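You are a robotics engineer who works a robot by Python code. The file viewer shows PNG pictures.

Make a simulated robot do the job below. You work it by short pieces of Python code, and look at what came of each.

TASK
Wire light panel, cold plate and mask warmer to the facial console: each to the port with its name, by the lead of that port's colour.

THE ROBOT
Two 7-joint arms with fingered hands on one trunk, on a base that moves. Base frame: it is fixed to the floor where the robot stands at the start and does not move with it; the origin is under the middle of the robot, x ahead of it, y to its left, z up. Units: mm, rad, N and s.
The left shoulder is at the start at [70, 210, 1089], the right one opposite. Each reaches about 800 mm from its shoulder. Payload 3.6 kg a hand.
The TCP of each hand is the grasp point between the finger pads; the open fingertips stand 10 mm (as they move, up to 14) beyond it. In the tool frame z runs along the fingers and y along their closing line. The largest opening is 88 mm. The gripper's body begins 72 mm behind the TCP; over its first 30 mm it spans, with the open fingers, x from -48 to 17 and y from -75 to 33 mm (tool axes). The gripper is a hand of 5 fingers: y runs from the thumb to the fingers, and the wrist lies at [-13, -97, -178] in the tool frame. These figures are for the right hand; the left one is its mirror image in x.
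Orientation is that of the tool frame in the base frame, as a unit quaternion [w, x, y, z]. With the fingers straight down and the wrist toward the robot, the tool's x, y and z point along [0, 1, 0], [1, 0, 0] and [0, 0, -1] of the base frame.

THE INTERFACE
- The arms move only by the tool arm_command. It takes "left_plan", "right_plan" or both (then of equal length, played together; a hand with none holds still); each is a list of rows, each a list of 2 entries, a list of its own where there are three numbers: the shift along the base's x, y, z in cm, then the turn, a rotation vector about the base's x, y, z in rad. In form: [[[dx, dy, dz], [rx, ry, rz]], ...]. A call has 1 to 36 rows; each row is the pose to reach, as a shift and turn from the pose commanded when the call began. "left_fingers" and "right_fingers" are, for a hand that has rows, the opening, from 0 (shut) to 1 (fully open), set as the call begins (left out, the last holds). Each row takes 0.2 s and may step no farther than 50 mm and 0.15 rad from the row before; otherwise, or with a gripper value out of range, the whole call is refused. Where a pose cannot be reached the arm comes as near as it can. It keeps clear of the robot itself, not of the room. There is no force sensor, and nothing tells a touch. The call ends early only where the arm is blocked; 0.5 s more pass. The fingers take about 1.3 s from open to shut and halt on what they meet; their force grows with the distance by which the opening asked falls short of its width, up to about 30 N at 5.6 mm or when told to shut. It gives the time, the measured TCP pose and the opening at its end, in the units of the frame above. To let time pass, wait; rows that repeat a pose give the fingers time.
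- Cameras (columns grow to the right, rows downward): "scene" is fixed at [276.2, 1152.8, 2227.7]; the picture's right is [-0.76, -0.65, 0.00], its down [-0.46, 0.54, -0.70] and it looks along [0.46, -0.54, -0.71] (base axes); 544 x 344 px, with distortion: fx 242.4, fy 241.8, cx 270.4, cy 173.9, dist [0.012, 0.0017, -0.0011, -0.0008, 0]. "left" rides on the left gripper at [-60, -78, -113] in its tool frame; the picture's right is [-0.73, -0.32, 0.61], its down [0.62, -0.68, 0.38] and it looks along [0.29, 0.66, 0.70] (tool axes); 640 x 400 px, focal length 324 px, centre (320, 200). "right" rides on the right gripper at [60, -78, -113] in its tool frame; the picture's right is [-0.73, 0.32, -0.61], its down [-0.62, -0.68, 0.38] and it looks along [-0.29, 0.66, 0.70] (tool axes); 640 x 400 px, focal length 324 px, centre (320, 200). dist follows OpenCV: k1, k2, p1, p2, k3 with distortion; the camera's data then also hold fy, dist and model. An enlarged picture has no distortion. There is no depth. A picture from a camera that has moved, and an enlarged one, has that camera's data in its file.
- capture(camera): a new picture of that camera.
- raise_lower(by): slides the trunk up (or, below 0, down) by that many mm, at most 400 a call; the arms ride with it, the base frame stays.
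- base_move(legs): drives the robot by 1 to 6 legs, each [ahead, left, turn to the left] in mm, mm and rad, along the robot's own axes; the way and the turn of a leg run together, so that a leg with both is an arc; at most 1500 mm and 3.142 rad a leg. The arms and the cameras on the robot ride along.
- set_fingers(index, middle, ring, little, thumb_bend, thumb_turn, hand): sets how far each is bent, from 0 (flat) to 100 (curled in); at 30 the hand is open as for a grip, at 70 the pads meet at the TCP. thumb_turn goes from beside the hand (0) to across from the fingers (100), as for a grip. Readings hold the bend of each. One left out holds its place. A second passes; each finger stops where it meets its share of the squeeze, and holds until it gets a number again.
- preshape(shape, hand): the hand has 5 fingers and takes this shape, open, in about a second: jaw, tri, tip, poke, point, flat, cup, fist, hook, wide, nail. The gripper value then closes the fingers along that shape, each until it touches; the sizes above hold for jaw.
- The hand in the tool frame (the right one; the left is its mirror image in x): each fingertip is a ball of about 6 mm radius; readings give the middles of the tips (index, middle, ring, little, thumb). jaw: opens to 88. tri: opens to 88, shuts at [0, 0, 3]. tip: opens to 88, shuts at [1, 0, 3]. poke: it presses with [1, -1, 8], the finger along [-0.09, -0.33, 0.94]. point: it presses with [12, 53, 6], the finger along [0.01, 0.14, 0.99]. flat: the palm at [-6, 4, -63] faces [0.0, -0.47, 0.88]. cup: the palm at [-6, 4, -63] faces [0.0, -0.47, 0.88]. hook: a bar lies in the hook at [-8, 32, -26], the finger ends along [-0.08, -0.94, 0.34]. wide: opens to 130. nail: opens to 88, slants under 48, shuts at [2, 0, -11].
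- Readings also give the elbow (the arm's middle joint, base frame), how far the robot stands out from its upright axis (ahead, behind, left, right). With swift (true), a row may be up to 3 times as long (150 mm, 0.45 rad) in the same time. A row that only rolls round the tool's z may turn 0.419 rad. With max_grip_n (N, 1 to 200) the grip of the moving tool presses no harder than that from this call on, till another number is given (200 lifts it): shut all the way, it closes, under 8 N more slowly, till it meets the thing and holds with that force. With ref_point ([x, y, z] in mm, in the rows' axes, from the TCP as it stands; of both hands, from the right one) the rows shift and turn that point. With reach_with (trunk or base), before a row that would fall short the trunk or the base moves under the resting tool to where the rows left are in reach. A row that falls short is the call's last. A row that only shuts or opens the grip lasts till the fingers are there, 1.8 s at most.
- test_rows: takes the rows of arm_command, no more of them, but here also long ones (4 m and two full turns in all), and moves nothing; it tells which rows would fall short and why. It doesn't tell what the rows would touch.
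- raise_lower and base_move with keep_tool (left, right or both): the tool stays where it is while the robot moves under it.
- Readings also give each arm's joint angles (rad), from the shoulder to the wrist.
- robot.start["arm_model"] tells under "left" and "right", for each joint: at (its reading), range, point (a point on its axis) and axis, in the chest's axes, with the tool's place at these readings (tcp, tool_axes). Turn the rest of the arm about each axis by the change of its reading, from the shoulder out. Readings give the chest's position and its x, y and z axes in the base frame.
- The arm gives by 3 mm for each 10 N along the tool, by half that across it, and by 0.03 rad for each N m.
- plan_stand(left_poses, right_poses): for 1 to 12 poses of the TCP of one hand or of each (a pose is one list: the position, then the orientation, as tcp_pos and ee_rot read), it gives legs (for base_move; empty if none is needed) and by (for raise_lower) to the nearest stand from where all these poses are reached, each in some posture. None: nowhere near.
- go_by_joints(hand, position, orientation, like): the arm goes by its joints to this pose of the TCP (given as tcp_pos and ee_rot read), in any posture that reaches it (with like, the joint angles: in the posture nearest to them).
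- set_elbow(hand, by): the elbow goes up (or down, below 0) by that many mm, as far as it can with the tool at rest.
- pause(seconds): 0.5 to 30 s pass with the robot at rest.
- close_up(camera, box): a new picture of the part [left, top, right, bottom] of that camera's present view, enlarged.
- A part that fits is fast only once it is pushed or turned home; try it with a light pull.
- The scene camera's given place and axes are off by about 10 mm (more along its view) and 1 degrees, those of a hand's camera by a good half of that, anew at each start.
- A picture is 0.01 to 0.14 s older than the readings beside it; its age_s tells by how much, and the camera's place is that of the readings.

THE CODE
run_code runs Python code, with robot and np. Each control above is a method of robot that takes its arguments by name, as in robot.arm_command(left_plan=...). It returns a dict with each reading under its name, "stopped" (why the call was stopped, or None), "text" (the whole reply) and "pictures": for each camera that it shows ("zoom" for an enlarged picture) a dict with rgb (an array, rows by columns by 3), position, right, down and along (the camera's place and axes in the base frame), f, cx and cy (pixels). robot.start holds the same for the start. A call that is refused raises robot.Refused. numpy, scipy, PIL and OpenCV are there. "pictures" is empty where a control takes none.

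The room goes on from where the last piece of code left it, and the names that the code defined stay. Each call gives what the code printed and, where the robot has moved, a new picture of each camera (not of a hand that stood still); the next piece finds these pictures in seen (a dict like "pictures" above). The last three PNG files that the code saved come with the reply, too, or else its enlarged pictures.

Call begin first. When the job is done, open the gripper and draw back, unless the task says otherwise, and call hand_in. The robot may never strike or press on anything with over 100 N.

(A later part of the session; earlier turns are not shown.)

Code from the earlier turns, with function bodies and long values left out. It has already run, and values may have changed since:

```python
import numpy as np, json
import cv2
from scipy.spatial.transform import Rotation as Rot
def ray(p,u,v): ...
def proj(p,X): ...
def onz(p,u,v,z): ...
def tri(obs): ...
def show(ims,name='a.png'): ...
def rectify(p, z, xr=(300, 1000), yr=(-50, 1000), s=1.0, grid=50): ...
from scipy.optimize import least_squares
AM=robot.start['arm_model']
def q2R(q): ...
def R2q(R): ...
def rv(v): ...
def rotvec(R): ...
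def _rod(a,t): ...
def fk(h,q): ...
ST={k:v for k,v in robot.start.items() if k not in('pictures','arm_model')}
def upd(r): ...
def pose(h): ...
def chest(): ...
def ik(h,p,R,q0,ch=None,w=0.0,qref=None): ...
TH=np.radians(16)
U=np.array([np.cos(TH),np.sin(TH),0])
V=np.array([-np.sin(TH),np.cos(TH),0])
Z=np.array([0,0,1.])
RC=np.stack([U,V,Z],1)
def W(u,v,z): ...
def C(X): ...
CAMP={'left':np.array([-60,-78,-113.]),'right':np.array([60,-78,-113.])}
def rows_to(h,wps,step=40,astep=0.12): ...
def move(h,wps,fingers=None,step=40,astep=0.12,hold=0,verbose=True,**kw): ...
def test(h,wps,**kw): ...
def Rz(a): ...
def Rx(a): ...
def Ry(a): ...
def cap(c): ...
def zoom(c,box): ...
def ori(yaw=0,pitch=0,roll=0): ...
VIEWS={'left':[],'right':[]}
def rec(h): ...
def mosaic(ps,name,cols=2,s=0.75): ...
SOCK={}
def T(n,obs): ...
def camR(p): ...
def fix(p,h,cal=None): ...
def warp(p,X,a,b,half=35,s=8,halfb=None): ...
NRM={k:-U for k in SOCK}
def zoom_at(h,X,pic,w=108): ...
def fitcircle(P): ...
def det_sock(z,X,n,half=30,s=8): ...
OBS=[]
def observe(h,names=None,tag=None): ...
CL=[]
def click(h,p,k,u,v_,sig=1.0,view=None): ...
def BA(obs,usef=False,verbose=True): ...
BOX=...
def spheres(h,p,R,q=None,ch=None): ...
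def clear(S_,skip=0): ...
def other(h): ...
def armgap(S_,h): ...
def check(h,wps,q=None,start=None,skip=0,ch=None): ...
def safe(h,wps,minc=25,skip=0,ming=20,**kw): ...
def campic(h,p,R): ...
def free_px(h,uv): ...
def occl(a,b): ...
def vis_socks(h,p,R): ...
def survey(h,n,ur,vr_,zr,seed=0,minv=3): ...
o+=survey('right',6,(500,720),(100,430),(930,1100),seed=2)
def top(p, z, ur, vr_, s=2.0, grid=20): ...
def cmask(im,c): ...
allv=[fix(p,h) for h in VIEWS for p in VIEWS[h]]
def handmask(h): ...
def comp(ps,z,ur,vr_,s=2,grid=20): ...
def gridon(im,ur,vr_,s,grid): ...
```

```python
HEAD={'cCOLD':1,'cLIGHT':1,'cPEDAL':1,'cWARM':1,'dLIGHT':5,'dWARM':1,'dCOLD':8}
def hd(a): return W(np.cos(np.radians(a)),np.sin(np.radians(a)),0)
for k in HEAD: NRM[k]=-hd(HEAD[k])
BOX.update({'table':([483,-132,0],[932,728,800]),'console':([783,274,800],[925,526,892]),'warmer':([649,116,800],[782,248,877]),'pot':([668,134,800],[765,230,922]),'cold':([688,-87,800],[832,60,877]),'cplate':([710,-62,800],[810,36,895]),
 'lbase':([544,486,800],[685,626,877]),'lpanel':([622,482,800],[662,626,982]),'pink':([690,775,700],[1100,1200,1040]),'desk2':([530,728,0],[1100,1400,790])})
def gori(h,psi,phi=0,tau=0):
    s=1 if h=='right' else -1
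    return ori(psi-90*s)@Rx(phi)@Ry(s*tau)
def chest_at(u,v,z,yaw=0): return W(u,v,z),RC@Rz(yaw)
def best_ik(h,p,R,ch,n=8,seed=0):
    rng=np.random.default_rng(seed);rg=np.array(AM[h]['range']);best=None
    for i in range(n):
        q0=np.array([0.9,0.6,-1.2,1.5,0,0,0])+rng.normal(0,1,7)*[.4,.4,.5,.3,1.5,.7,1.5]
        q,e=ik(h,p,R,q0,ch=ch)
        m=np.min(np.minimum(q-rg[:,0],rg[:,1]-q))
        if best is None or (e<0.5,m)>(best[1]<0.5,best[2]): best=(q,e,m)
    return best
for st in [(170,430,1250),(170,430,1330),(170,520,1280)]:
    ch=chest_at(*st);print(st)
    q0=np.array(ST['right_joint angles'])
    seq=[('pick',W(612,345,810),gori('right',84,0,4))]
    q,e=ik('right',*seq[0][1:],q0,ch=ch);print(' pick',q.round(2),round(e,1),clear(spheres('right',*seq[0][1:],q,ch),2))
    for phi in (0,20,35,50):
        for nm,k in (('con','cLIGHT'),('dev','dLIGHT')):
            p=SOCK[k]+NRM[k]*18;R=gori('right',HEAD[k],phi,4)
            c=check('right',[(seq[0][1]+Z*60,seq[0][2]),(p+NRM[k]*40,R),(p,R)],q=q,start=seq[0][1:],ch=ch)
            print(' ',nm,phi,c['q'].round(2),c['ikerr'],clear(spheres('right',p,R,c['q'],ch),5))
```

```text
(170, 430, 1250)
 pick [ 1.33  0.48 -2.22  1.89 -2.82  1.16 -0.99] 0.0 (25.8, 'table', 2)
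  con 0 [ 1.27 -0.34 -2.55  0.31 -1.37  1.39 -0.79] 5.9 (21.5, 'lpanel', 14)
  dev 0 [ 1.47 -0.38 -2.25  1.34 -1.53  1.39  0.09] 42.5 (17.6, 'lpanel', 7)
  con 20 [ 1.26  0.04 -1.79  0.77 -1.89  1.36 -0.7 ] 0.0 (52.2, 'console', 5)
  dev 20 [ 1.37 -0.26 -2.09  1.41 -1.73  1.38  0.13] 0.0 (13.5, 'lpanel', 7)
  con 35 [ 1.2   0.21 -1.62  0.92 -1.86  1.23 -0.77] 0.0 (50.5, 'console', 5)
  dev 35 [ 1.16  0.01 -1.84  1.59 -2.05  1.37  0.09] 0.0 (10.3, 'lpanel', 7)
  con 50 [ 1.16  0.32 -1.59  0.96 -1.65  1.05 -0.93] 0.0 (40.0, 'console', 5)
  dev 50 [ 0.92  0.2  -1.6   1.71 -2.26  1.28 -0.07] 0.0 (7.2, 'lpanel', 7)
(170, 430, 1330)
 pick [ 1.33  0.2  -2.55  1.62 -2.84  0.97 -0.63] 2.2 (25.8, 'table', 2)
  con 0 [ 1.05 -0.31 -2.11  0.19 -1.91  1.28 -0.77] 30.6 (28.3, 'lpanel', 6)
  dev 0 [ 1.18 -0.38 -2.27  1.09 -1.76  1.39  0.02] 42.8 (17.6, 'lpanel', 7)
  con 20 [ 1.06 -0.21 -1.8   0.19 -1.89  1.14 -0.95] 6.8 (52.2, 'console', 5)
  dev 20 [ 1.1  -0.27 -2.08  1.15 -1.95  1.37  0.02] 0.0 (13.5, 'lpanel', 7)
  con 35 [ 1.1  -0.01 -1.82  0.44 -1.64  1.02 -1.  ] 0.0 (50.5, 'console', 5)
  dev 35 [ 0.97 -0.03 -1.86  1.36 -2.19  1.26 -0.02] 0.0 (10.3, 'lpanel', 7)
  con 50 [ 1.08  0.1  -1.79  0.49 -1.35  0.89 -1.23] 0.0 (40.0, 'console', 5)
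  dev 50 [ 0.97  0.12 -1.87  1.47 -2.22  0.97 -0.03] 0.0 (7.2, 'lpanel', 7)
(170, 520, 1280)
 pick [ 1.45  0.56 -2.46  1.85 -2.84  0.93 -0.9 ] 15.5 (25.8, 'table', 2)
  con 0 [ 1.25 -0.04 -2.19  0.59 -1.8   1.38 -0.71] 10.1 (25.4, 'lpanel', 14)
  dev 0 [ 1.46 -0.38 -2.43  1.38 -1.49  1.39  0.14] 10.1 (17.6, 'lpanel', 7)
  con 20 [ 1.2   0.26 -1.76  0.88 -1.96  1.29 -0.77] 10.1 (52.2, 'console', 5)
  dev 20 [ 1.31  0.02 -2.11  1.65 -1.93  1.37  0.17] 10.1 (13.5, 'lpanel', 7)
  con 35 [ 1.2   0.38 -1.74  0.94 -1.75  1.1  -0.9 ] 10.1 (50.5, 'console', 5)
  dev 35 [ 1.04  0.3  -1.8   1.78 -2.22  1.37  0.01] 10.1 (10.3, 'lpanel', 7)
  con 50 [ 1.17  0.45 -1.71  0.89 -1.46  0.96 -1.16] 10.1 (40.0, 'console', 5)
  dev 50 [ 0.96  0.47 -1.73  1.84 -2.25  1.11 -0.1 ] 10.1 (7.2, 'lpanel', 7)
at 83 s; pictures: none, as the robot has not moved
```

```python
def base_to(u,v,yaw=0,**kw):
    x,y,a=ST['robot x, y, heading'];d=W(u,v,0)-np.array([x,y,0]);l=rv([0,0,-a])@d
    da=TH+np.radians(yaw)-a
    legs=[[float(l[0]),float(l[1]),0.0]]
    if abs(da)>0.02: legs.append([0,0,float(da)])
    r=upd(robot.base_move(legs=legs,**kw));x,y,a=ST['robot x, y, heading'];print('base',C([x,y,0]).round(1),np.degrees(a-TH).round(1),'L',C(pose('left')[0]).round(0),'R',C(pose('right')[0]).round(0));return r
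def trunk_to(z,**kw):
    r=upd(robot.raise_lower(by=float(z-ST['chest position'][2]),**kw));print('chest z',ST['chest position'][2],'L',C(pose('left')[0]).round(0),'R',C(pose('right')[0]).round(0));return r
a=safe('left',[(W(420,660,1180),ori(-10,-15,0))])
b=safe('right',[(W(520,160,1150),ori(-6,-5,0))])
if a and b:
    base_to(170,430);trunk_to(1260)
```

```text
NOT MOVED left {'clear': (212.1, 'lpanel', 0), 'ikerr': np.float64(1.8), 'gap': 306, 'q': array([ 0.631,  2.159, -1.036,  2.493,  0.596, -0.255,  1.199])}
right at uvz [ 519.7  159.5 1152. ] err [-0.2 -0.5  2. ] aerr 0.004 w 25.1 q [ 2.01  0.77 -2.15  2.32 -2.29  1.25 -1.31]
at 86 s; pictures: scene, right
```

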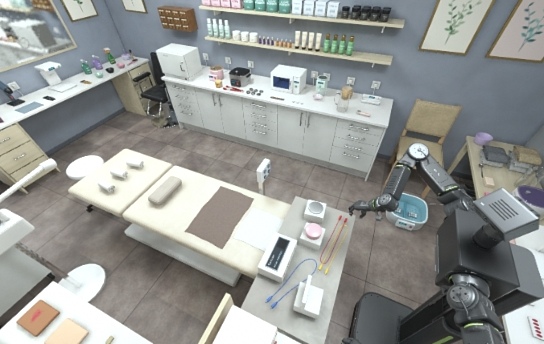

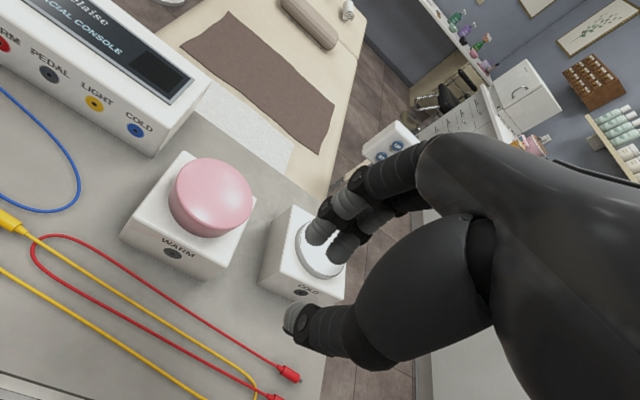

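```python
o=observe('right',['dCOLD','dWARM','cCOLD','cLIGHT'])
a=safe('left',[(W(490,620,1180),ori(-10,-15,0))])
if a:
    base_to(170,430);trunk_to(1260)
    n0=len(OBS);o+=observe('right');o+=observe('left')
    for ob in OBS[n0:]:
        p=fix(dict(ob['cam']),ob['h']);o_,d=ray(p,*ob['uv']);X=SOCK[ob['k']];print(ob['h'],ob['k'],C(o_+d*((X-o_)@d)-X).round(1))
```

```text
left at uvz [ 491.2  618.7 1182. ] err [ 1.5 -0.9  2. ] aerr 0.009 w 26.5 q [-0.05  2.23 -0.38  2.41  0.14 -0.37  1.94]
base [170.3 427.2   0. ] -0.1 L [ 605.  747. 1181.] R [ 636.  288. 1151.]
chest z 1265.1 L [ 605.  749. 1096.] R [ 637.  289. 1066.]
right cCOLD [ 0.5 -0.5  0.4]
right cLIGHT [ 0.7 -0.3  0.5]
right cPEDAL [ 0.7 -0.2  0.4]
right cWARM [ 0.8 -0.2  0.4]
left cPEDAL [0.5 0.2 0.2]
left cWARM [0.5 0.2 0.3]
at 91 s; pictures: scene, right, left, 157_zoom.png, 159_zoom.png, 160_zoom.png
```

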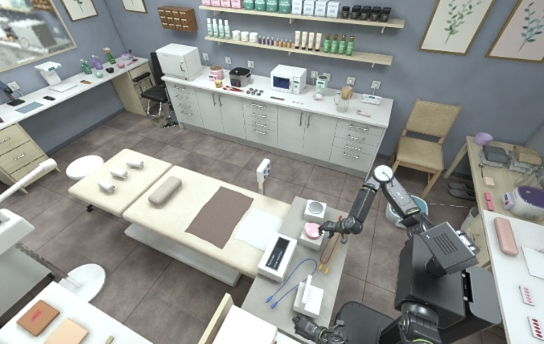

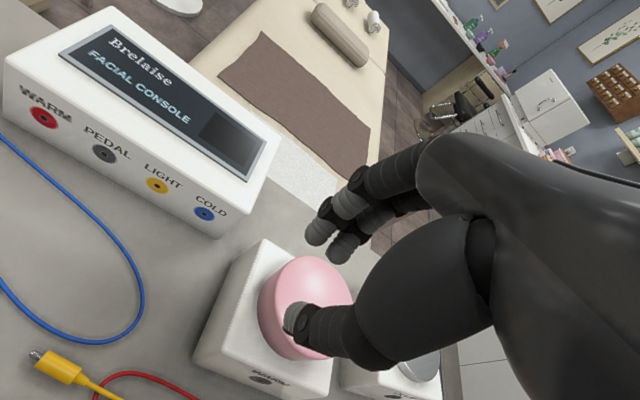

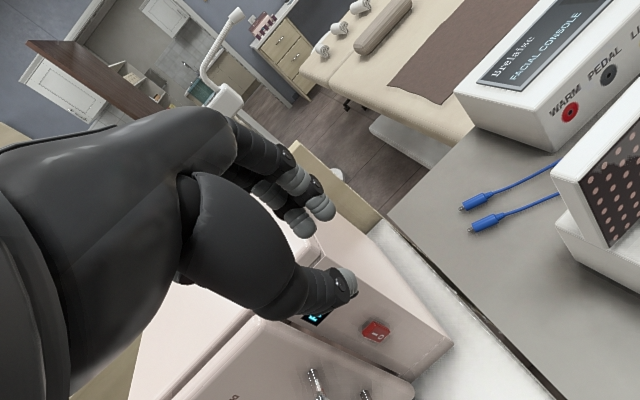

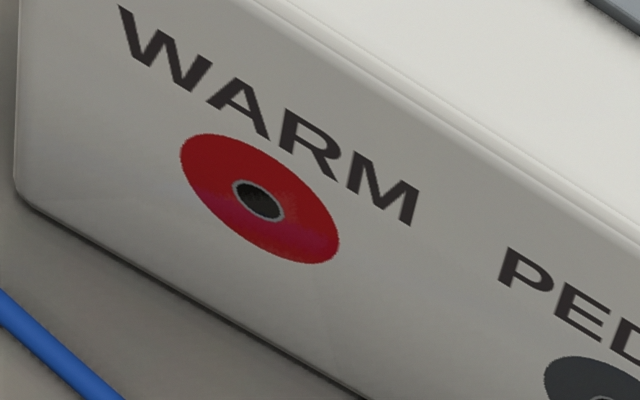

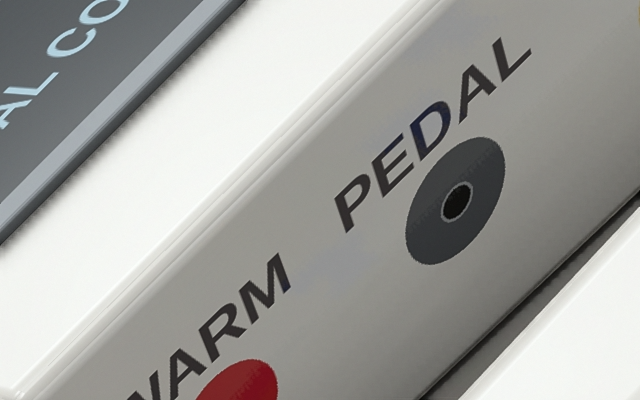

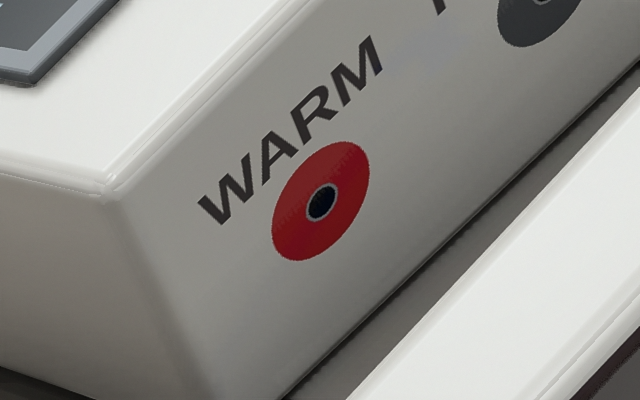

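```python
def find_view(h,X,others,dirn=None,dr=(150,300),n=1500,seed=0,minc=30,ming=30,also=(),wdir=1.0):
    rng=np.random.default_rng(seed);q0=np.array(ST[h+'_joint angles']);cands=[];rg=np.array(AM[h]['range'])
    O=np.vstack(others)
    c0=campic(h,np.zeros(3),np.eye(3))
    for it in range(n):
        d=rng.normal(size=3)*0.35+(dirn if dirn is not None else rng.normal(size=3));d/=np.linalg.norm(d)
        if d[2]<0.02: continue
        cp=X+d*rng.uniform(*dr)
        u=rng.uniform(50,240);vv=rng.uniform(50,350);u=u if h=='right' else 640-u
        _,dt=ray(c0,u,vv)
        R0=Rot.align_vectors([-d],[dt])[0].as_matrix();R=rv(d*rng.uniform(-np.pi,np.pi))@R0;p=cp-R@CAMP[h]
        S_=spheres(h,p,R)
        if clear(S_)[0]<minc: continue
        if (np.linalg.norm(S_[:,None,:3]-O[None,:,:3],axis=2)-S_[:,None,3]-O[None,:,3]).min()<ming: continue
        if occl(cp,X): continue
        if any(not free_px(h,proj(campic(h,p,R),Y)) for Y in also): continue
        seg=cp+(X-cp)*np.linspace(0,0.85,15)[:,None]
        if (np.linalg.norm(seg[:,None]-O[None,:,:3],axis=2)-O[None,:,3]*0.8).min()<0: continue
        cp_,cR=chest();wr=p+R@np.array([13 if h=='left' else -13,-97,-178]);sh=cp_+cR@np.array(AM[h]['point'][1])
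        if not 230<np.linalg.norm(wr-sh)<580: continue
        cost=np.linalg.norm(cp-X)/150+0.4*np.linalg.norm(rotvec(R@pose(h)[1].T))+(0 if dirn is None else wdir*2*np.arccos(np.clip(d@dirn/np.linalg.norm(dirn),-1,1)))
        cands.append((cost,p,R,cp))
    cands.sort(key=lambda c:c[0]);out=[]
    for cost,p,R,cp in cands[:60]:
        q,e=ik(h,p,R,q0)
        if e>0.5 or np.min(np.minimum(q-rg[:,0],rg[:,1]-q))<0.1: continue
        S_=spheres(h,p,R,q)
        if clear(S_)[0]<minc or (np.linalg.norm(S_[:,None,:3]-O[None,:,:3],axis=2)-S_[:,None,3]-O[None,:,3]).min()<ming: continue
        out.append((cost,p,R,cp,q))
        if len(out)>=4: break
    for cost,p,R,cp,q in out: print(round(cost,2),'tcp',C(p).round(0),'cam',C(cp).round(0),q.round(2))
    return out
def arm_at(h,p,R):
    q,e=ik(h,p,R,ST[h+'_joint angles']);return spheres(h,p,R,q)
PY1=W(612,344,807.5);RG=gori('right',84,0,3)
test('right',[(PY1+Z*80,RG),(PY1,RG)])
safe('right',[(PY1+Z*80,RG)],fingers=0.24,skip=2)
vs=find_view('left',PY1+Z*10,[arm_at('right',PY1,RG),arm_at('right',PY1+Z*80,RG)],dirn=W(-0.3,1,0.3),n=4000)
```

```text
every row is in reach
right at uvz [613.6 342.5 887.9] err [ 1.9 -1.   0.4] aerr 0.004 w 19.6 q [ 1.54  0.5  -2.24  2.08 -2.67  1.22 -0.99]
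3.41 tcp [442. 402. 867.] cam [472. 548. 887.] [-0.2   0.62 -0.82  1.88  1.85 -0.46  1.58]
3.42 tcp [461. 357. 873.] cam [479. 506. 880.] [-0.19  0.47 -0.83  1.88  1.52 -0.43  2.07]
3.44 tcp [495. 447. 958.] cam [516. 594. 940.] [ 0.2   0.96 -0.96  2.16 -1.17  0.54 -0.32]
3.48 tcp [463. 438. 877.] cam [513. 540. 975.] [ 0.07  0.77 -0.9   2.21  0.86 -0.95  2.63]
at 93 s; pictures: scene, right
```

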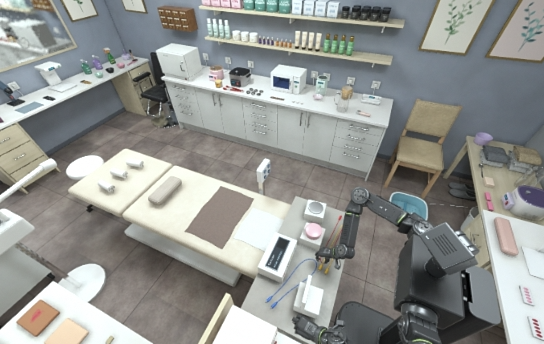

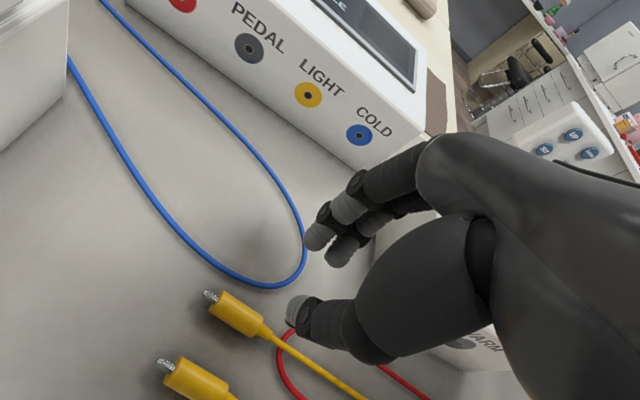

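```python
def route(h,p,R,minc=25,ming=25,tries=60,seed=0,skip=0,go=True,**kw):
    rng=np.random.default_rng(seed);p0,R0=pose(h);w=rotvec(R@R0.T);best=None
    for t in range(tries):
        if t==0: wps=[(p,R)]
        else:
            n=1 if t%2 else 2;wps=[]
            for i in range(n):
                f=(i+1)/(n+1)+rng.uniform(-0.25,0.25);g=np.clip(f+rng.uniform(-0.3,0.3),0,1)
                wps.append((p0+(p-p0)*f+W(rng.uniform(-90,60),rng.uniform(-70,70),rng.uniform(0,130)),rv(w*g)@R0))
            wps.append((p,R))
        if len(rows_to(h,wps))>34: continue
        c=check(h,wps,skip=skip)
        if c['clear'][0]>=minc and c['ikerr']<1 and c['gap']>=ming:
            t_=robot.test_rows(**{h+'_plan':rows_to(h,wps)})['text']
            if t_.startswith('every row'):
                print('route',t,c['clear'],c['gap'])
                return move(h,wps,hold=1,**kw) if go else wps
        if best is None or min(c['clear'][0],c['gap'])-5*c['ikerr']>best[0]: best=(min(c['clear'][0],c['gap'])-5*c['ikerr'],c)
    print('NO ROUTE',best)
r=route('left',vs[0][1],vs[0][2])
print(C(ST['left_elbow']))
pl=fix(rec('left'),'left');prr=fix(rec('right'),'right')
zl=zoom_at('left',PY1,pl,108);zr=zoom_at('right',PY1,prr,140)
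```

```text
NO ROUTE (np.float64(-18.700000000000003), {'clear': (43.8, 'table', 2), 'ikerr': np.float64(12.5), 'gap': 100, 'q': array([-0.136,  0.669, -0.91 ,  1.882,  1.948, -0.397,  1.524])})
[ 274.817  893.461 1437.8  ]
at 93 s; pictures: 167_zoom.png
```

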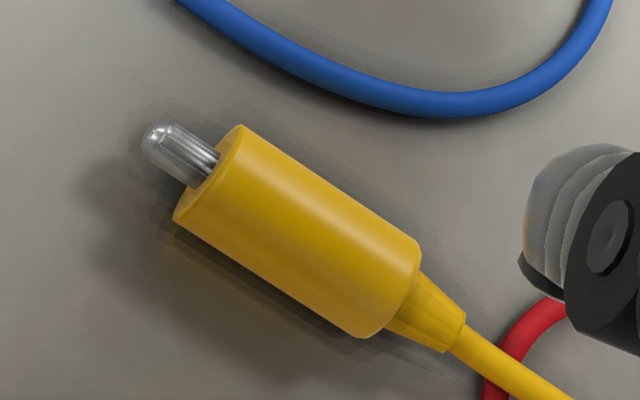

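```python
def fkw(h,q):
    a,b,_,_=fk(h,q);cp,cR=chest();return cR@a+cp,cR@b
def jroute(h,p,R,q1=None,minc=25,ming=25,tries=80,seed=0,skip=0,**kw):
    rng=np.random.default_rng(seed);q0=np.array(ST[h+'_joint angles']);rg=np.array(AM[h]['range'])
    if q1 is None: q1,e=ik(h,p,R,q0)
    for t in range(tries):
        bump=np.zeros(7) if t==0 else rng.normal(size=7)*np.array([.3,.3,.3,.2,.3,.3,.3])*min(1.5,0.5+t/30)
        ss=np.linspace(0,1,9)[1:];qs=[np.clip(q0+(q1-q0)*s+bump*np.sin(np.pi*s),rg[:,0]+0.08,rg[:,1]-0.08) for s in ss]
        wps=[fkw(h,q) for q in qs[:-1]]+[(p,R)]
        if min(clear(spheres(h,*w_,q),skip)[0] for w_,q in zip(wps,qs))<minc: continue
        if len(rows_to(h,wps,45,0.14))>35: continue
        c=check(h,wps,skip=skip)
        if c['clear'][0]>=minc and c['ikerr']<1 and c['gap']>=ming:
            t_=robot.test_rows(**{h+'_plan':rows_to(h,wps,45,0.14)})['text']
            if t_.startswith('every row'):
                print('jroute',t,c['clear'],c['gap']);return move(h,wps,step=45,astep=0.14,hold=1,**kw)
            else: print(t_.split('\n')[0][:160])
    print('NO JROUTE')
r=jroute('left',vs[0][1],vs[0][2],vs[0][4])
print(C(ST['left_elbow']))
if r:
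    pl=fix(rec('left'),'left');zl=zoom_at('left',PY1,pl,108)
```

```text
jroute 6 (34.2, 'lbase', 0) 103
left at uvz [442.4 400.4 868.5] err [ 0.5 -1.8  1.1] aerr 0.003 w 26.5 q [-0.34  0.48 -0.61  1.89  1.65 -0.65  1.66]
[171.375 767.806 989.   ]
at 99 s; pictures: scene, left, 171_zoom.png
```

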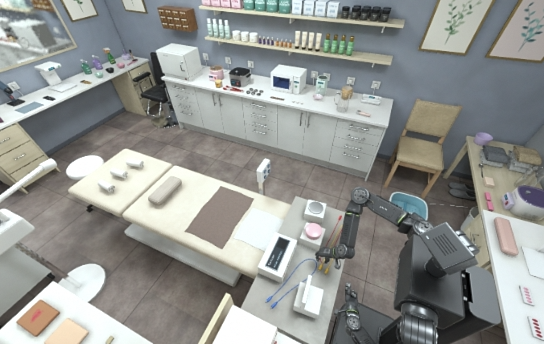

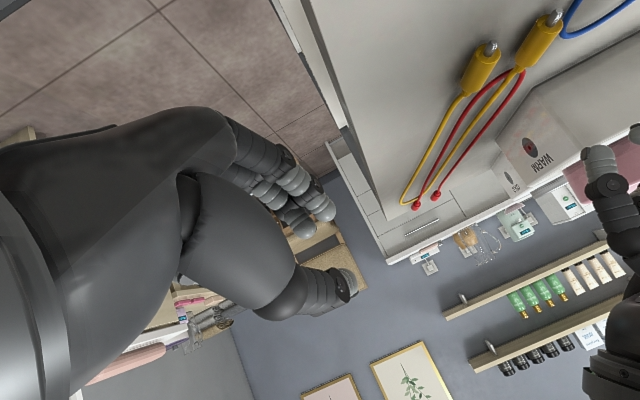

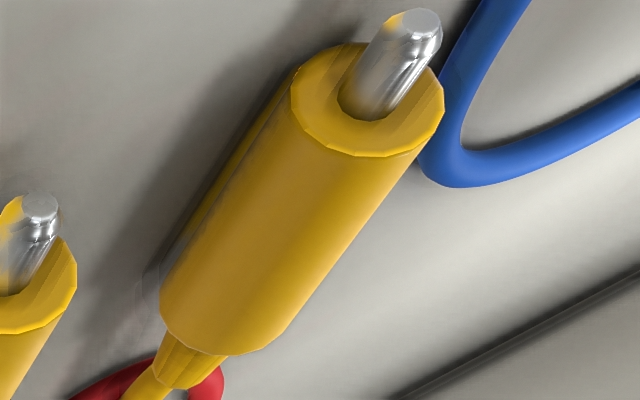

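```python
PL=dict(r=8.0,L=30.0,rp=3.0,Lp=10.0)
def basis(a):
    a=a/np.linalg.norm(a);b=np.cross(a,Z if abs(a[2])<0.9 else U);b/=np.linalg.norm(b);return a,b,np.cross(b,a)
def circ(c,a,r,n=48):
    a,b,d=basis(a);t=np.linspace(0,2*np.pi,n,endpoint=False);return c+r*(np.cos(t)[:,None]*b+np.sin(t)[:,None]*d)
def sil(p,F,a,r,Lb,ch=0.6):
    # 3D silhouette samples (param form) of the body
    a,b,d=basis(a);o=p['position']-(F-a*Lb/2);op=o-(o@a)*a;D=np.linalg.norm(op);e1=op/D;e2=np.cross(a,e1);th=np.arccos(r/D);pts=[]
    for sg in (1,-1):
        n=np.cos(th)*e1+sg*np.sin(th)*e2
        for s in np.linspace(1.5,Lb-1.5,22): pts.append((F-a*s+r*n,n,0))
    for end,c,sg in ((1,F,1),(2,F-a*Lb,-1)):
        facing=(p['position']-c)@a*sg>0
        ts=np.linspace(th+0.25,2*np.pi-th-0.25,16) if facing else np.linspace(-th+0.25,th-0.25,16)
        for t in ts:
            n=np.cos(t)*e1+np.sin(t)*e2;pts.append((c+(r-ch*0.5)*n-a*sg*ch*0.3,n,end))
    return np.array([x[0] for x in pts]),np.array([x[1] for x in pts]),np.array([x[2] for x in pts])
def colm(im,col):
    a=im.astype(np.float32)+4;r,g,b=a[...,0],a[...,1],a[...,2];s=r+g+b
    if col=='yellow': return np.clip(((np.minimum(r,g*1.3)-b)/s-0.05)/0.16,0,1)
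    if col=='blue': return np.clip(((b-r)/s-0.06)/0.2,0,1)
    if col=='red': return np.clip(((r-g)/s-0.08)/0.22,0,1)
def edges(p,m,F,a,r,Lb,rng_mm):
    P,N,E=sil(p,F,a,r,Lb);uv=proj(p,P);sc=p['f']/np.linalg.norm(F-p['position']);ax=proj(p,F+a)-proj(p,F-a);ax/=np.linalg.norm(ax);out=[]
    cen=proj(p,F-a*Lb/2);g=cv2.GaussianBlur(p['rgb'].max(2).astype(np.float32),(0,0),1)
    for i in range(len(P)):
        t3=a if E[i]==0 else np.cross(a,N[i]);t2=proj(p,P[i]+t3*0.3)-uv[i];t2/=np.linalg.norm(t2)+1e-9;n2=np.array([-t2[1],t2[0]])
        if n2@(uv[i]-cen)<0: n2=-n2
        ss=np.arange(-rng_mm*sc,rng_mm*sc,0.5);Q=(uv[i]+ss[:,None]*n2-0.5).astype(np.float32)
        if Q[:,0].min()<1 or Q[:,1].min()<1 or Q[:,0].max()>638 or Q[:,1].max()>398: continue
        pr_=cv2.remap(m,Q[None,:,0],Q[None,:,1],cv2.INTER_LINEAR)[0];j=np.where((pr_[:-1]>=0.5)&(pr_[1:]<0.5))[0]
        if len(j)==0: continue
        j=j[np.argmin(np.abs(ss[j]))];s=ss[j]+0.5*(pr_[j]-0.5)/(pr_[j]-pr_[j+1]+1e-9)
        out.append((i,uv[i]+s*n2,n2,sc))
    return out
def fitplug(ps,col,F,a,size=False,prior=(3,0.15),rngs=(4,3,2,1.2,0.8),verbose=True,zfix=None):
    F=np.array(F,float);a,b,d=basis(np.array(a,float));F0,a0=F.copy(),a.copy();r,Lb=PL['r'],PL['L']
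    ms=[cv2.GaussianBlur(colm(p['rgb'],col),(0,0),1) for p in ps];x=np.zeros(7)
    def un(x): 
        aa=a0+x[3]*b+x[4]*d;return F0+x[:3],aa/np.linalg.norm(aa),r+x[5]*size,Lb+x[6]*size
    for rg in rngs:
        Es=[edges(p,m,*un(x),rg) for p,m in zip(ps,ms)]
        def res(x):
            out=[];pa=un(x)
            for p,Ee in zip(ps,Es):
                if not Ee: continue
                uv=proj(p,sil(p,*pa)[0]);out.append([(uv[i]-q)@n/sc/0.15 for i,q,n,sc in Ee])
            zf=[] if zfix is None else [(pa[0][2]-zfix)/0.05,pa[1][2]/0.003]
            return np.r_[np.concatenate(out),x[:3]/prior[0],x[3:5]/prior[1],x[5:]/3,zf]
        x=least_squares(res,x,loss='cauchy' if rg<2.5 else 'soft_l1',f_scale=1.0 if rg<2.5 else 3,x_scale=[1,1,1,.03,.03,1,1]).x
    e=res(x)[:sum(len(E) for E in Es)]*0.15;F,a,r,Lb=un(x);ca=C(a)
    if verbose: print('plug F',C(F).round(1),'head',np.degrees(np.arctan2(ca[1],ca[0])).round(1),'elev',np.degrees(np.arcsin(ca[2])).round(1),'r,L',round(r,2),round(Lb,2),'n',[len(E) for E in Es],'med',np.median(np.abs(e)).round(2),'inl',(np.abs(e)<0.3).mean().round(2))
    return F,a,r,Lb
def poly(im,p,P,col,closed=True):
    uv=proj(p,P)-0.5;cv2.polylines(im,[np.round(uv*16).astype(np.int32)],closed,col,1,cv2.LINE_AA,4)
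def overlay(p,F=None,a=None,socks=()):
    im=p['rgb'].copy()
    if F is not None:
        for P in (circ(F,a,PL['r']),circ(F-a*PL['L'],a,PL['r']),circ(F+a*(PL['Lp']-1.2),a,PL['rp']),circ(F+a*PL['Lp'],a,0.4)): poly(im,p,P,(0,255,0))
        poly(im,p,np.array([F+a*25,F-a*45]),(0,255,255),False)
    for k in socks:
        for rr in (12,3.5): poly(im,p,circ(SOCK[k],NRM[k],rr),(255,0,255))
    return im
def upright(p,X,half=40,size=(480,360)):
    al=X-p['position'];D=np.linalg.norm(al);al/=D;rt=np.cross(al,Z);rt/=np.linalg.norm(rt);dn=np.cross(al,rt)
    s=size[0]/(2*half);im=warp(p,X,rt,dn,half,s,size[1]/2/s)
    return dict(rgb=im,position=p['position'],right=rt,down=dn,along=al,f=s*D,cx=im.shape[1]/2,cy=im.shape[0]/2)
F,a,r_,L_=fitplug([zl,zr],'yellow',PY1+hd(84)*15,hd(84),size=True)
PL['r'],PL['L']=r_,L_
X,e=tri([(zl,421,22),(zr,147,138)]);print('pin tip',C(X),e,(X-F)@a)
mosaic([overlay(zl,F,a),overlay(zr,F,a)],'a.png',s=1)
```

```text
plug F [608.4 360.1 806.9] head 82.3 elev -1.0 r,L 7.79 29.92 n [45, 42] med 0.03 inl 0.86
pin tip [609.946 369.12  807.092] [0.6, 0.6] 9.09956905797033
at 99 s; pictures: a.png
```

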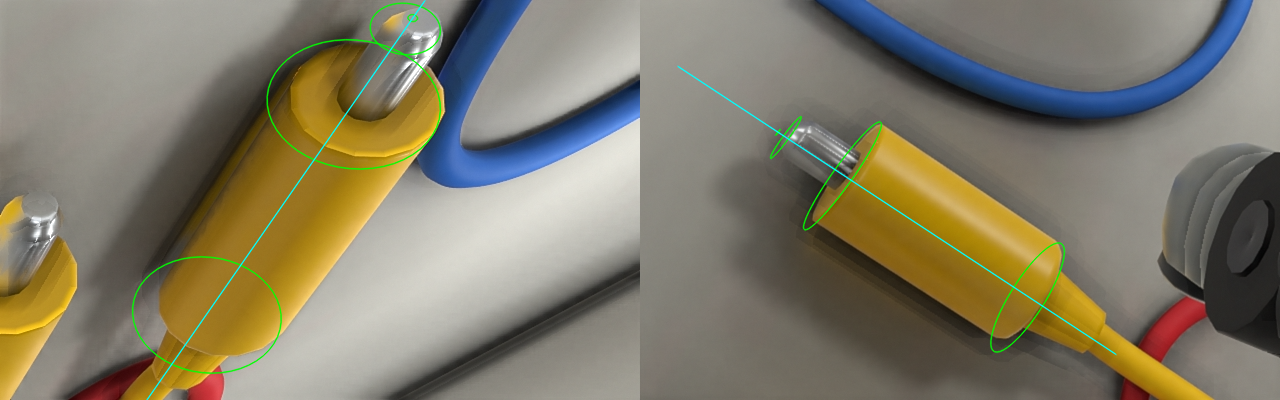

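```python
for (x_,y_) in [(300,250),(250,200),(215,255),(205,240),(190,270),(430,110)]: print(zl['rgb'][y_,x_],end=' ')
print()
for (x_,y_) in [(300,230),(270,275),(250,285),(240,300),(330,175)]: print(zr['rgb'][y_,x_],end=' ')
def colm(im,col):
    a=im.astype(np.float32)+6;r,g,b=a[...,0],a[...,1],a[...,2];s=r+g+b
    if col=='yellow': return np.clip(((np.minimum(r,g*1.3)-b)/s-0.12)/0.2,0,1)*np.clip((r-45)/45,0,1)
    if col=='blue': return np.clip(((b-r)/s-0.1)/0.2,0,1)*np.clip((b-35)/40,0,1)
    if col=='red': return np.clip(((r-g)/s-0.12)/0.24,0,1)*np.clip((r-35)/40,0,1)
PL.update(r=7.0,L=30.0,rp=2.7,Lp=9.0)
F,a,r_,L_=fitplug([zl,zr],'yellow',F,a,size=True)
F,a,r_,L_=fitplug([zl,zr],'yellow',F,a)
mosaic([overlay(zl,F,a),overlay(zr,F,a)],'a.png',s=1)
```

```text
[168 128  21] [141 105  24] [151 112  31] [129  94  19] [140 102  21] [185 145  45] 
[165 128   8] [136  97  20] [50 41 26] [77 66 45] [102  98  90] plug F [608.9 360.  807.2] head 82.3 elev -1.4 r,L 6.99 29.73 n [52, 63] med 0.06 inl 0.77
plug F [608.9 360.  807.1] head 82.2 elev -1.6 r,L 7.0 30.0 n [53, 63] med 0.08 inl 0.79
at 99 s; pictures: a.png
```

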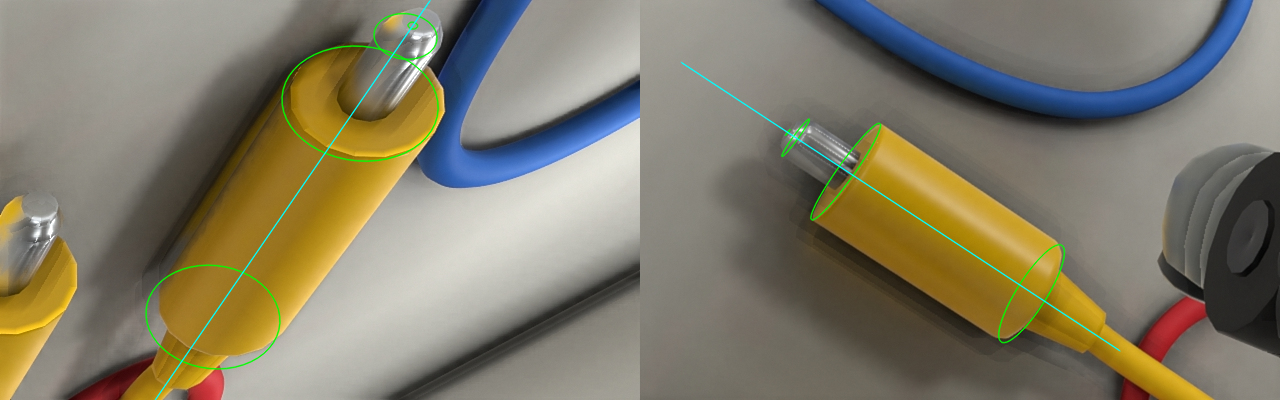

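```python
def fine(h,p,R,tol=0.5,n=3,**kw):
    for i in range(n):
        move(h,[(p,R)],hold=1,verbose=False,**kw)
        pp,RR=pose(h)
        if np.linalg.norm(pp-p)<tol and np.linalg.norm(rotvec(RR@R.T))<0.006: break
    print(h,'at',C(pp).round(1),'err uvz',C(pp-p).round(1),'aerr',round(float(np.linalg.norm(rotvec(RR@R.T))),3),'w',ST[h+'_width'],'q',np.round(ST[h+'_joint angles'],2))
def tips(h):
    p,R=pose(h);return C(np.array(ST[h+'_fingertips'])@R.T+p).round(1)
def look(X,F=None,a=None,socks=(),half=45,name='a.png',hands=('left','right'),span=110):
    out={};ims=[]
    for h in hands:
        p=fix(cap(h),h);D=np.linalg.norm(X-p['position']);z=zoom_at(h,X,p,int(np.clip(324*span/D,108,420)));out[h]=z;out[h+'_full']=p
        if z is not None: ims.append(overlay(upright(z,X,half,(640,480)),F,a,socks))
    if ims: mosaic(ims,name,s=1)
    return out
Fy,ay=F.copy(),hd(82.3);Fy[2]=807
RG=gori('right',82.3,0,4);PG=Fy-ay*18;PG[2]=809.5
fine('right',PG+Z*16,RG)
print(ST['right_fingertips'],tips('right'))
o=look(PG+Z*5,Fy,ay)
```

```text
right at [606.3 342.3 825.3] err uvz [-0.2  0.1 -0.2] aerr 0.005 w 19.7 q [ 1.38  0.46 -2.27  1.94 -2.8   1.19 -0.92]
[[7.4, 15.7, 3.8], [-7.6, 17.0, 3.1], [-21.7, -6.1, -46.5], [-31.7, -6.8, -51.7], [-0.9, -16.8, 3.8]] [[622.9 347.7 822. ]
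 [622.2 332.7 821.7]
 [597.  318.6 870.3]
 [594.9 308.5 874.8]
 [589.6 344.  821.5]]
at 102 s; pictures: scene, right, a.png
```

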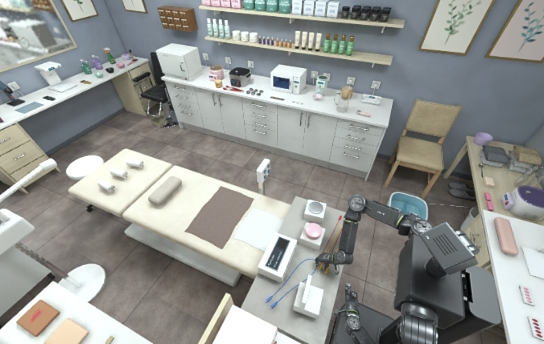

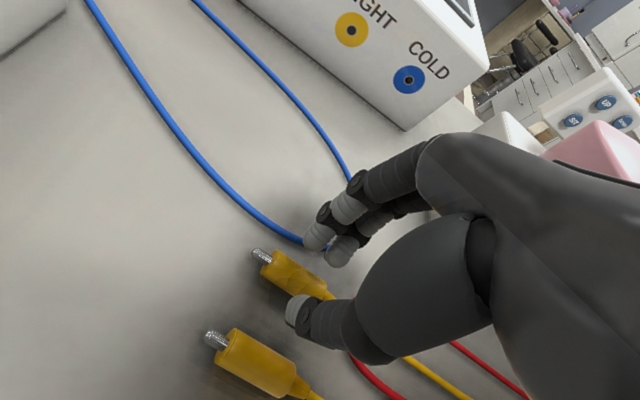

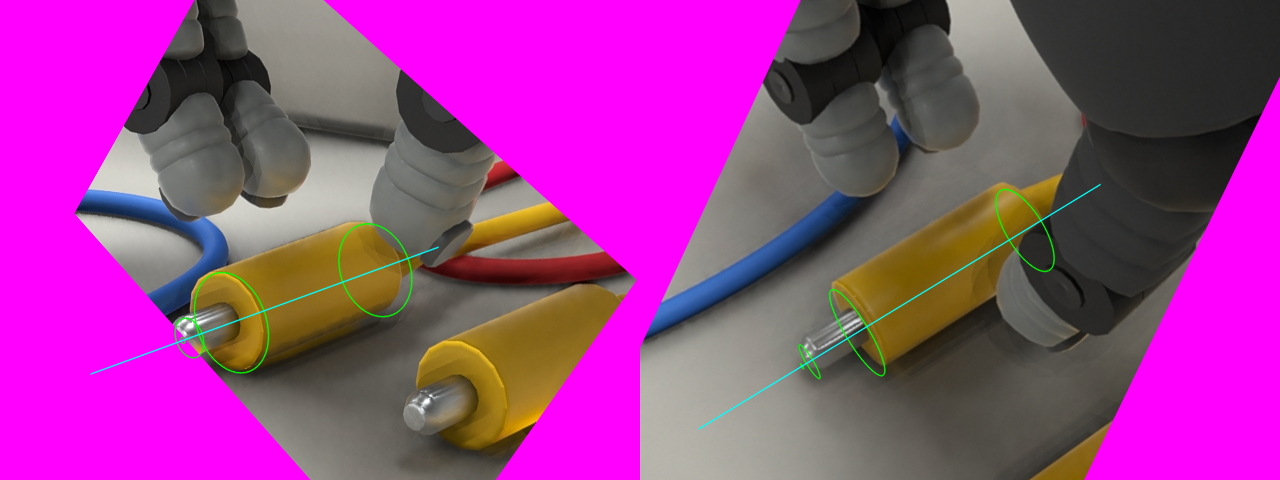

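```python
fine('right',PG,RG,n=2)
print(tips('right'))
r=move('right',[pose('right')],fingers=0.0,hold=5,max_grip_n=12)
print(ST['right_fingertips'],tips('right'))
o=look(PG+Z*5,Fy,ay)
```

```text
right at [606.7 341.2 811.1] err uvz [ 0.2 -1.   1.6] aerr 0.007 w 19.5 q [ 1.34  0.45 -2.28  1.89 -2.83  1.16 -0.91]
[[623.3 346.8 807.8]
 [621.8 332.7 807.3]
 [597.6 317.3 856. ]
 [595.6 307.2 860.5]
 [590.  342.7 807.3]]
right at uvz [606.9 340.6 810.6] err [ 0.3 -0.5 -0.5] aerr 0.003 w 8.8 q [ 1.34  0.45 -2.28  1.89 -2.83  1.16 -0.91]
[[7.1, 10.0, 3.5], [-8.2, 11.5, 2.4], [-20.7, -6.0, -52.9], [-31.1, -6.6, -58.1], [0.4, -10.7, 2.4]] [[617.8 346.6 807.6]
 [617.2 331.2 807.6]
 [597.9 317.4 862. ]
 [595.9 306.8 866.5]
 [596.4 342.6 808.3]]
at 105 s; pictures: scene, right, a.png
```

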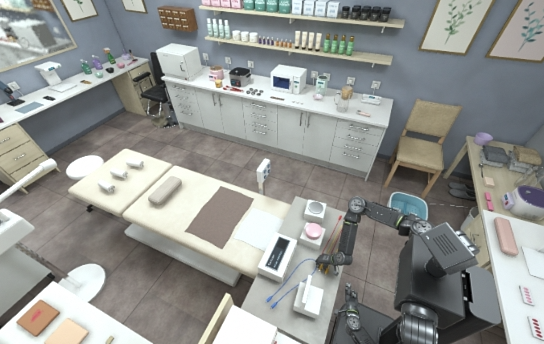

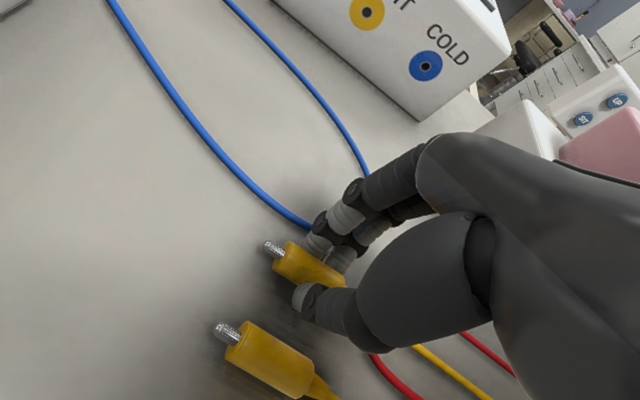

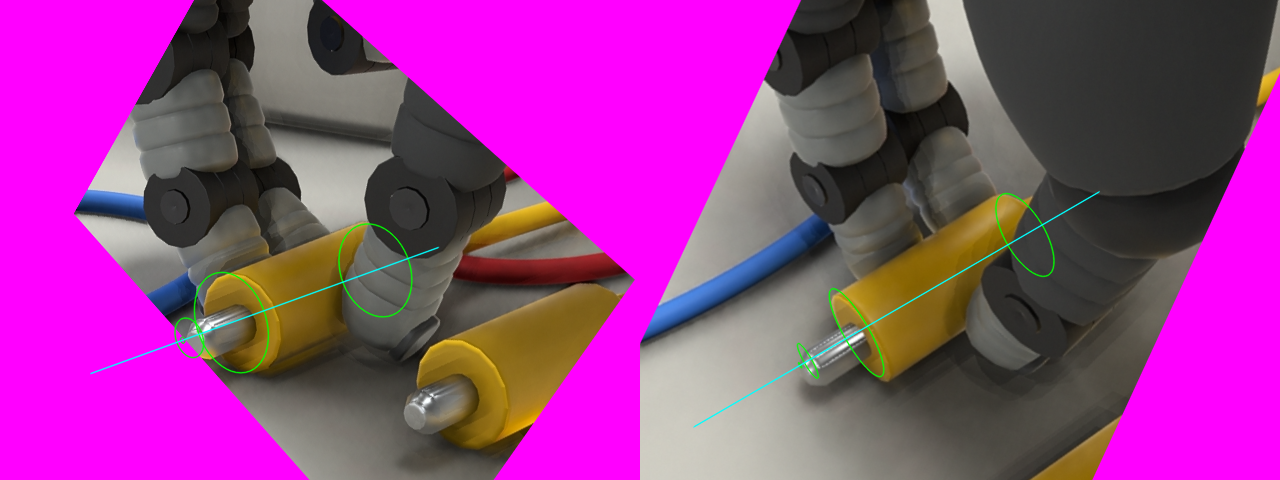

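```python
p,R=pose('right')
r=move('right',[(p+Z*30,R)],step=8,hold=1)
print(ST['right_fingertips'])
def inhand(h,F,a):
    p,R=pose(h);f,aa=R.T@(F-p),R.T@a;print('in hand F',f.round(1),'a',aa.round(3));return f,aa
def plugnow(h):
    p,R=pose(h);return p+R@GRIP[0],R@GRIP[1]
p,R=pose('right');GRIP=(np.array([18,0,4.]),np.array([0.997,0,0.07]))
F,a=plugnow('right');o=look(F,half=40)
F,a,_,_=fitplug([o['left'],o['right']],'yellow',F,a);GRIP=inhand('right',F,a)
mosaic([overlay(upright(o[h],F,40,(640,480)),F,a) for h in('left','right')],'a.png',s=1)
```

```text
right at uvz [606.8 342.4 838.6] err [-0.6  1.7 -2. ] aerr 0.003 w 8.6 q [ 1.4   0.48 -2.26  1.97 -2.78  1.19 -0.94]
[[7.1, 10.0, 3.5], [-8.2, 11.5, 2.4], [-20.9, -4.8, -54.9], [-31.1, -5.1, -59.3], [-1.2, -11.1, 2.0]]
plug F [606.4 359.6 835.6] head 84.4 elev 1.3 r,L 7.0 30.0 n [39, 48] med 0.12 inl 0.8
in hand F [16.8 -2.6  4.1] a [ 0.999 -0.034  0.043]
at 107 s; pictures: scene, right, a.png
```

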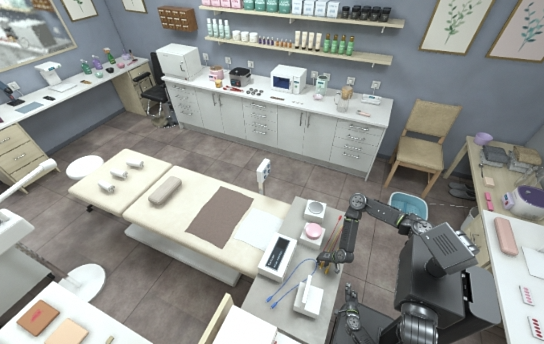

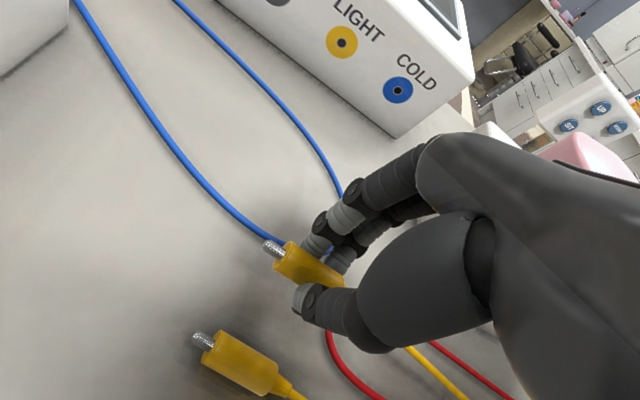

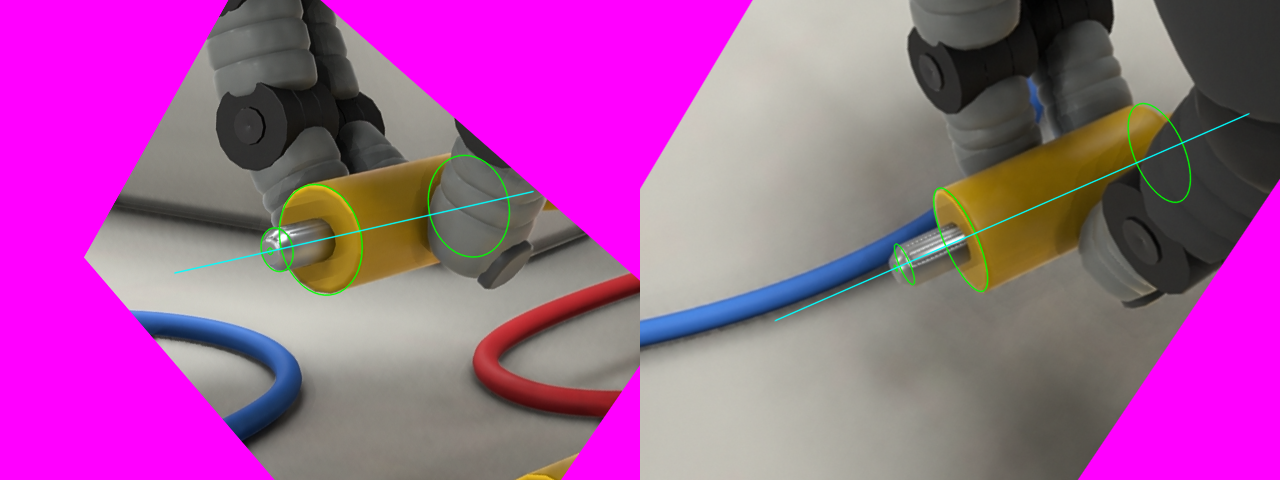

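```python
PL['Lp']=10.0
def plugpose(h,Ft,A,phi,grip=None):
    f,a=grip or GRIP;a=a/np.linalg.norm(a);cA=C(A);psi=np.degrees(np.arctan2(cA[1],cA[0]))
    R=gori(h,psi,phi,4);b=R@a;ax=np.cross(b,A);R=rv(ax/np.linalg.norm(ax)*np.arcsin(np.linalg.norm(ax)))@R
    return Ft-R@f,R
k='cLIGHT';A=-NRM[k];PHI=25
pre=plugpose('right',SOCK[k]-A*70,A,PHI);fin=plugpose('right',SOCK[k],A,PHI)
mid=(W(650,365,870),gori('right',45,12,4))
print(check('right',[mid,pre],skip=2));print(check('right',[mid,pre,fin],skip=2));test('right',[mid,pre,fin])
vs=find_view('left',SOCK[k]-A*12,[arm_at('right',*pre),arm_at('right',*fin)],dirn=W(-0.55,1,0.45),dr=(150,380),n=8000,also=[SOCK[k]-A*70])
```

```text
{'clear': (19.3, 'lpanel', 7), 'ikerr': np.float64(0.0), 'gap': 108, 'q': array([ 1.245,  0.277, -1.785,  1.253, -1.913,  1.371, -0.453])}
{'clear': (-5.8, 'console', 3), 'ikerr': np.float64(0.0), 'gap': 108, 'q': array([ 1.229,  0.061, -1.73 ,  0.723, -1.85 ,  1.329, -0.778])}
every row is in reach
3.2 tcp [559. 473. 970.] cam [ 596.  591. 1056.] [ 0.28  0.86 -0.73  2.18  1.23 -0.93  2.58]
3.41 tcp [589. 437. 965.] cam [512. 564. 945.] [-0.38  0.13 -0.42  2.03  0.99 -0.27  2.51]
3.5 tcp [546. 427. 980.] cam [ 508.  568. 1016.] [-0.38  0.23 -0.39  2.31  0.63 -0.8   2.73]
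3.53 tcp [590. 430. 974.] cam [ 524.  555. 1023.] [-0.39 -0.1  -0.33  2.25  0.29 -0.9   2.69]
at 107 s; pictures: scene
```

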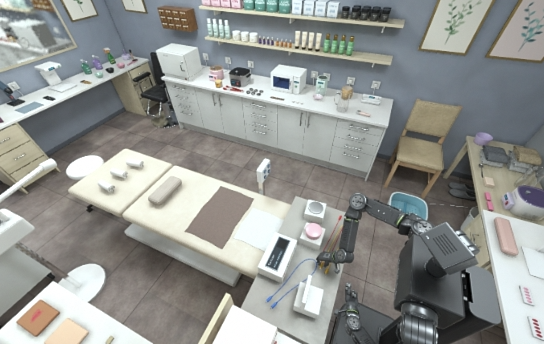

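```python
PHI=33
pre=plugpose('right',SOCK[k]-A*70,A,PHI);fin=plugpose('right',SOCK[k],A,PHI)
mid=(W(650,345,865),gori('right',45,15,4))
print(check('right',[mid,pre],skip=2))
r=safe('right',[mid,pre],skip=2,minc=20,step=20,astep=0.08,hold=1,max_grip_n=18)
print(ST['right_fingertips'],C(ST['right_elbow']))
vs=find_view('left',SOCK[k]-A*8,[arm_at('right',*pre),arm_at('right',*fin)],dirn=W(-0.3,1,0.45),dr=(150,400),n=14000,also=[SOCK[k]-A*70],wdir=3,minc=22,ming=20)
```

```text
{'clear': (32.7, 'warmer', 2), 'ikerr': np.float64(0.0), 'gap': 109, 'q': array([ 1.235,  0.356, -1.764,  1.301, -1.862,  1.251, -0.5  ])}
right at uvz [696.7 366.1 841.8] err [-1.2 -0.2  0.3] aerr 0.007 w 7.4 q [ 1.31  0.35 -1.9   1.32 -1.78  1.17 -0.46]
[[7.1, 10.0, 3.5], [-5.8, 9.6, 3.4], [-21.2, -4.1, -54.6], [-31.1, -5.1, -59.3], [0.6, -10.6, 2.1]] [ 523.863  140.653 1174.7  ]
3.53 tcp [ 672.  525. 1044.] cam [ 693.  672. 1021.] [ 0.69  0.89 -0.89  1.67  2.35 -1.01  2.88]
at 111 s; pictures: scene, right
```

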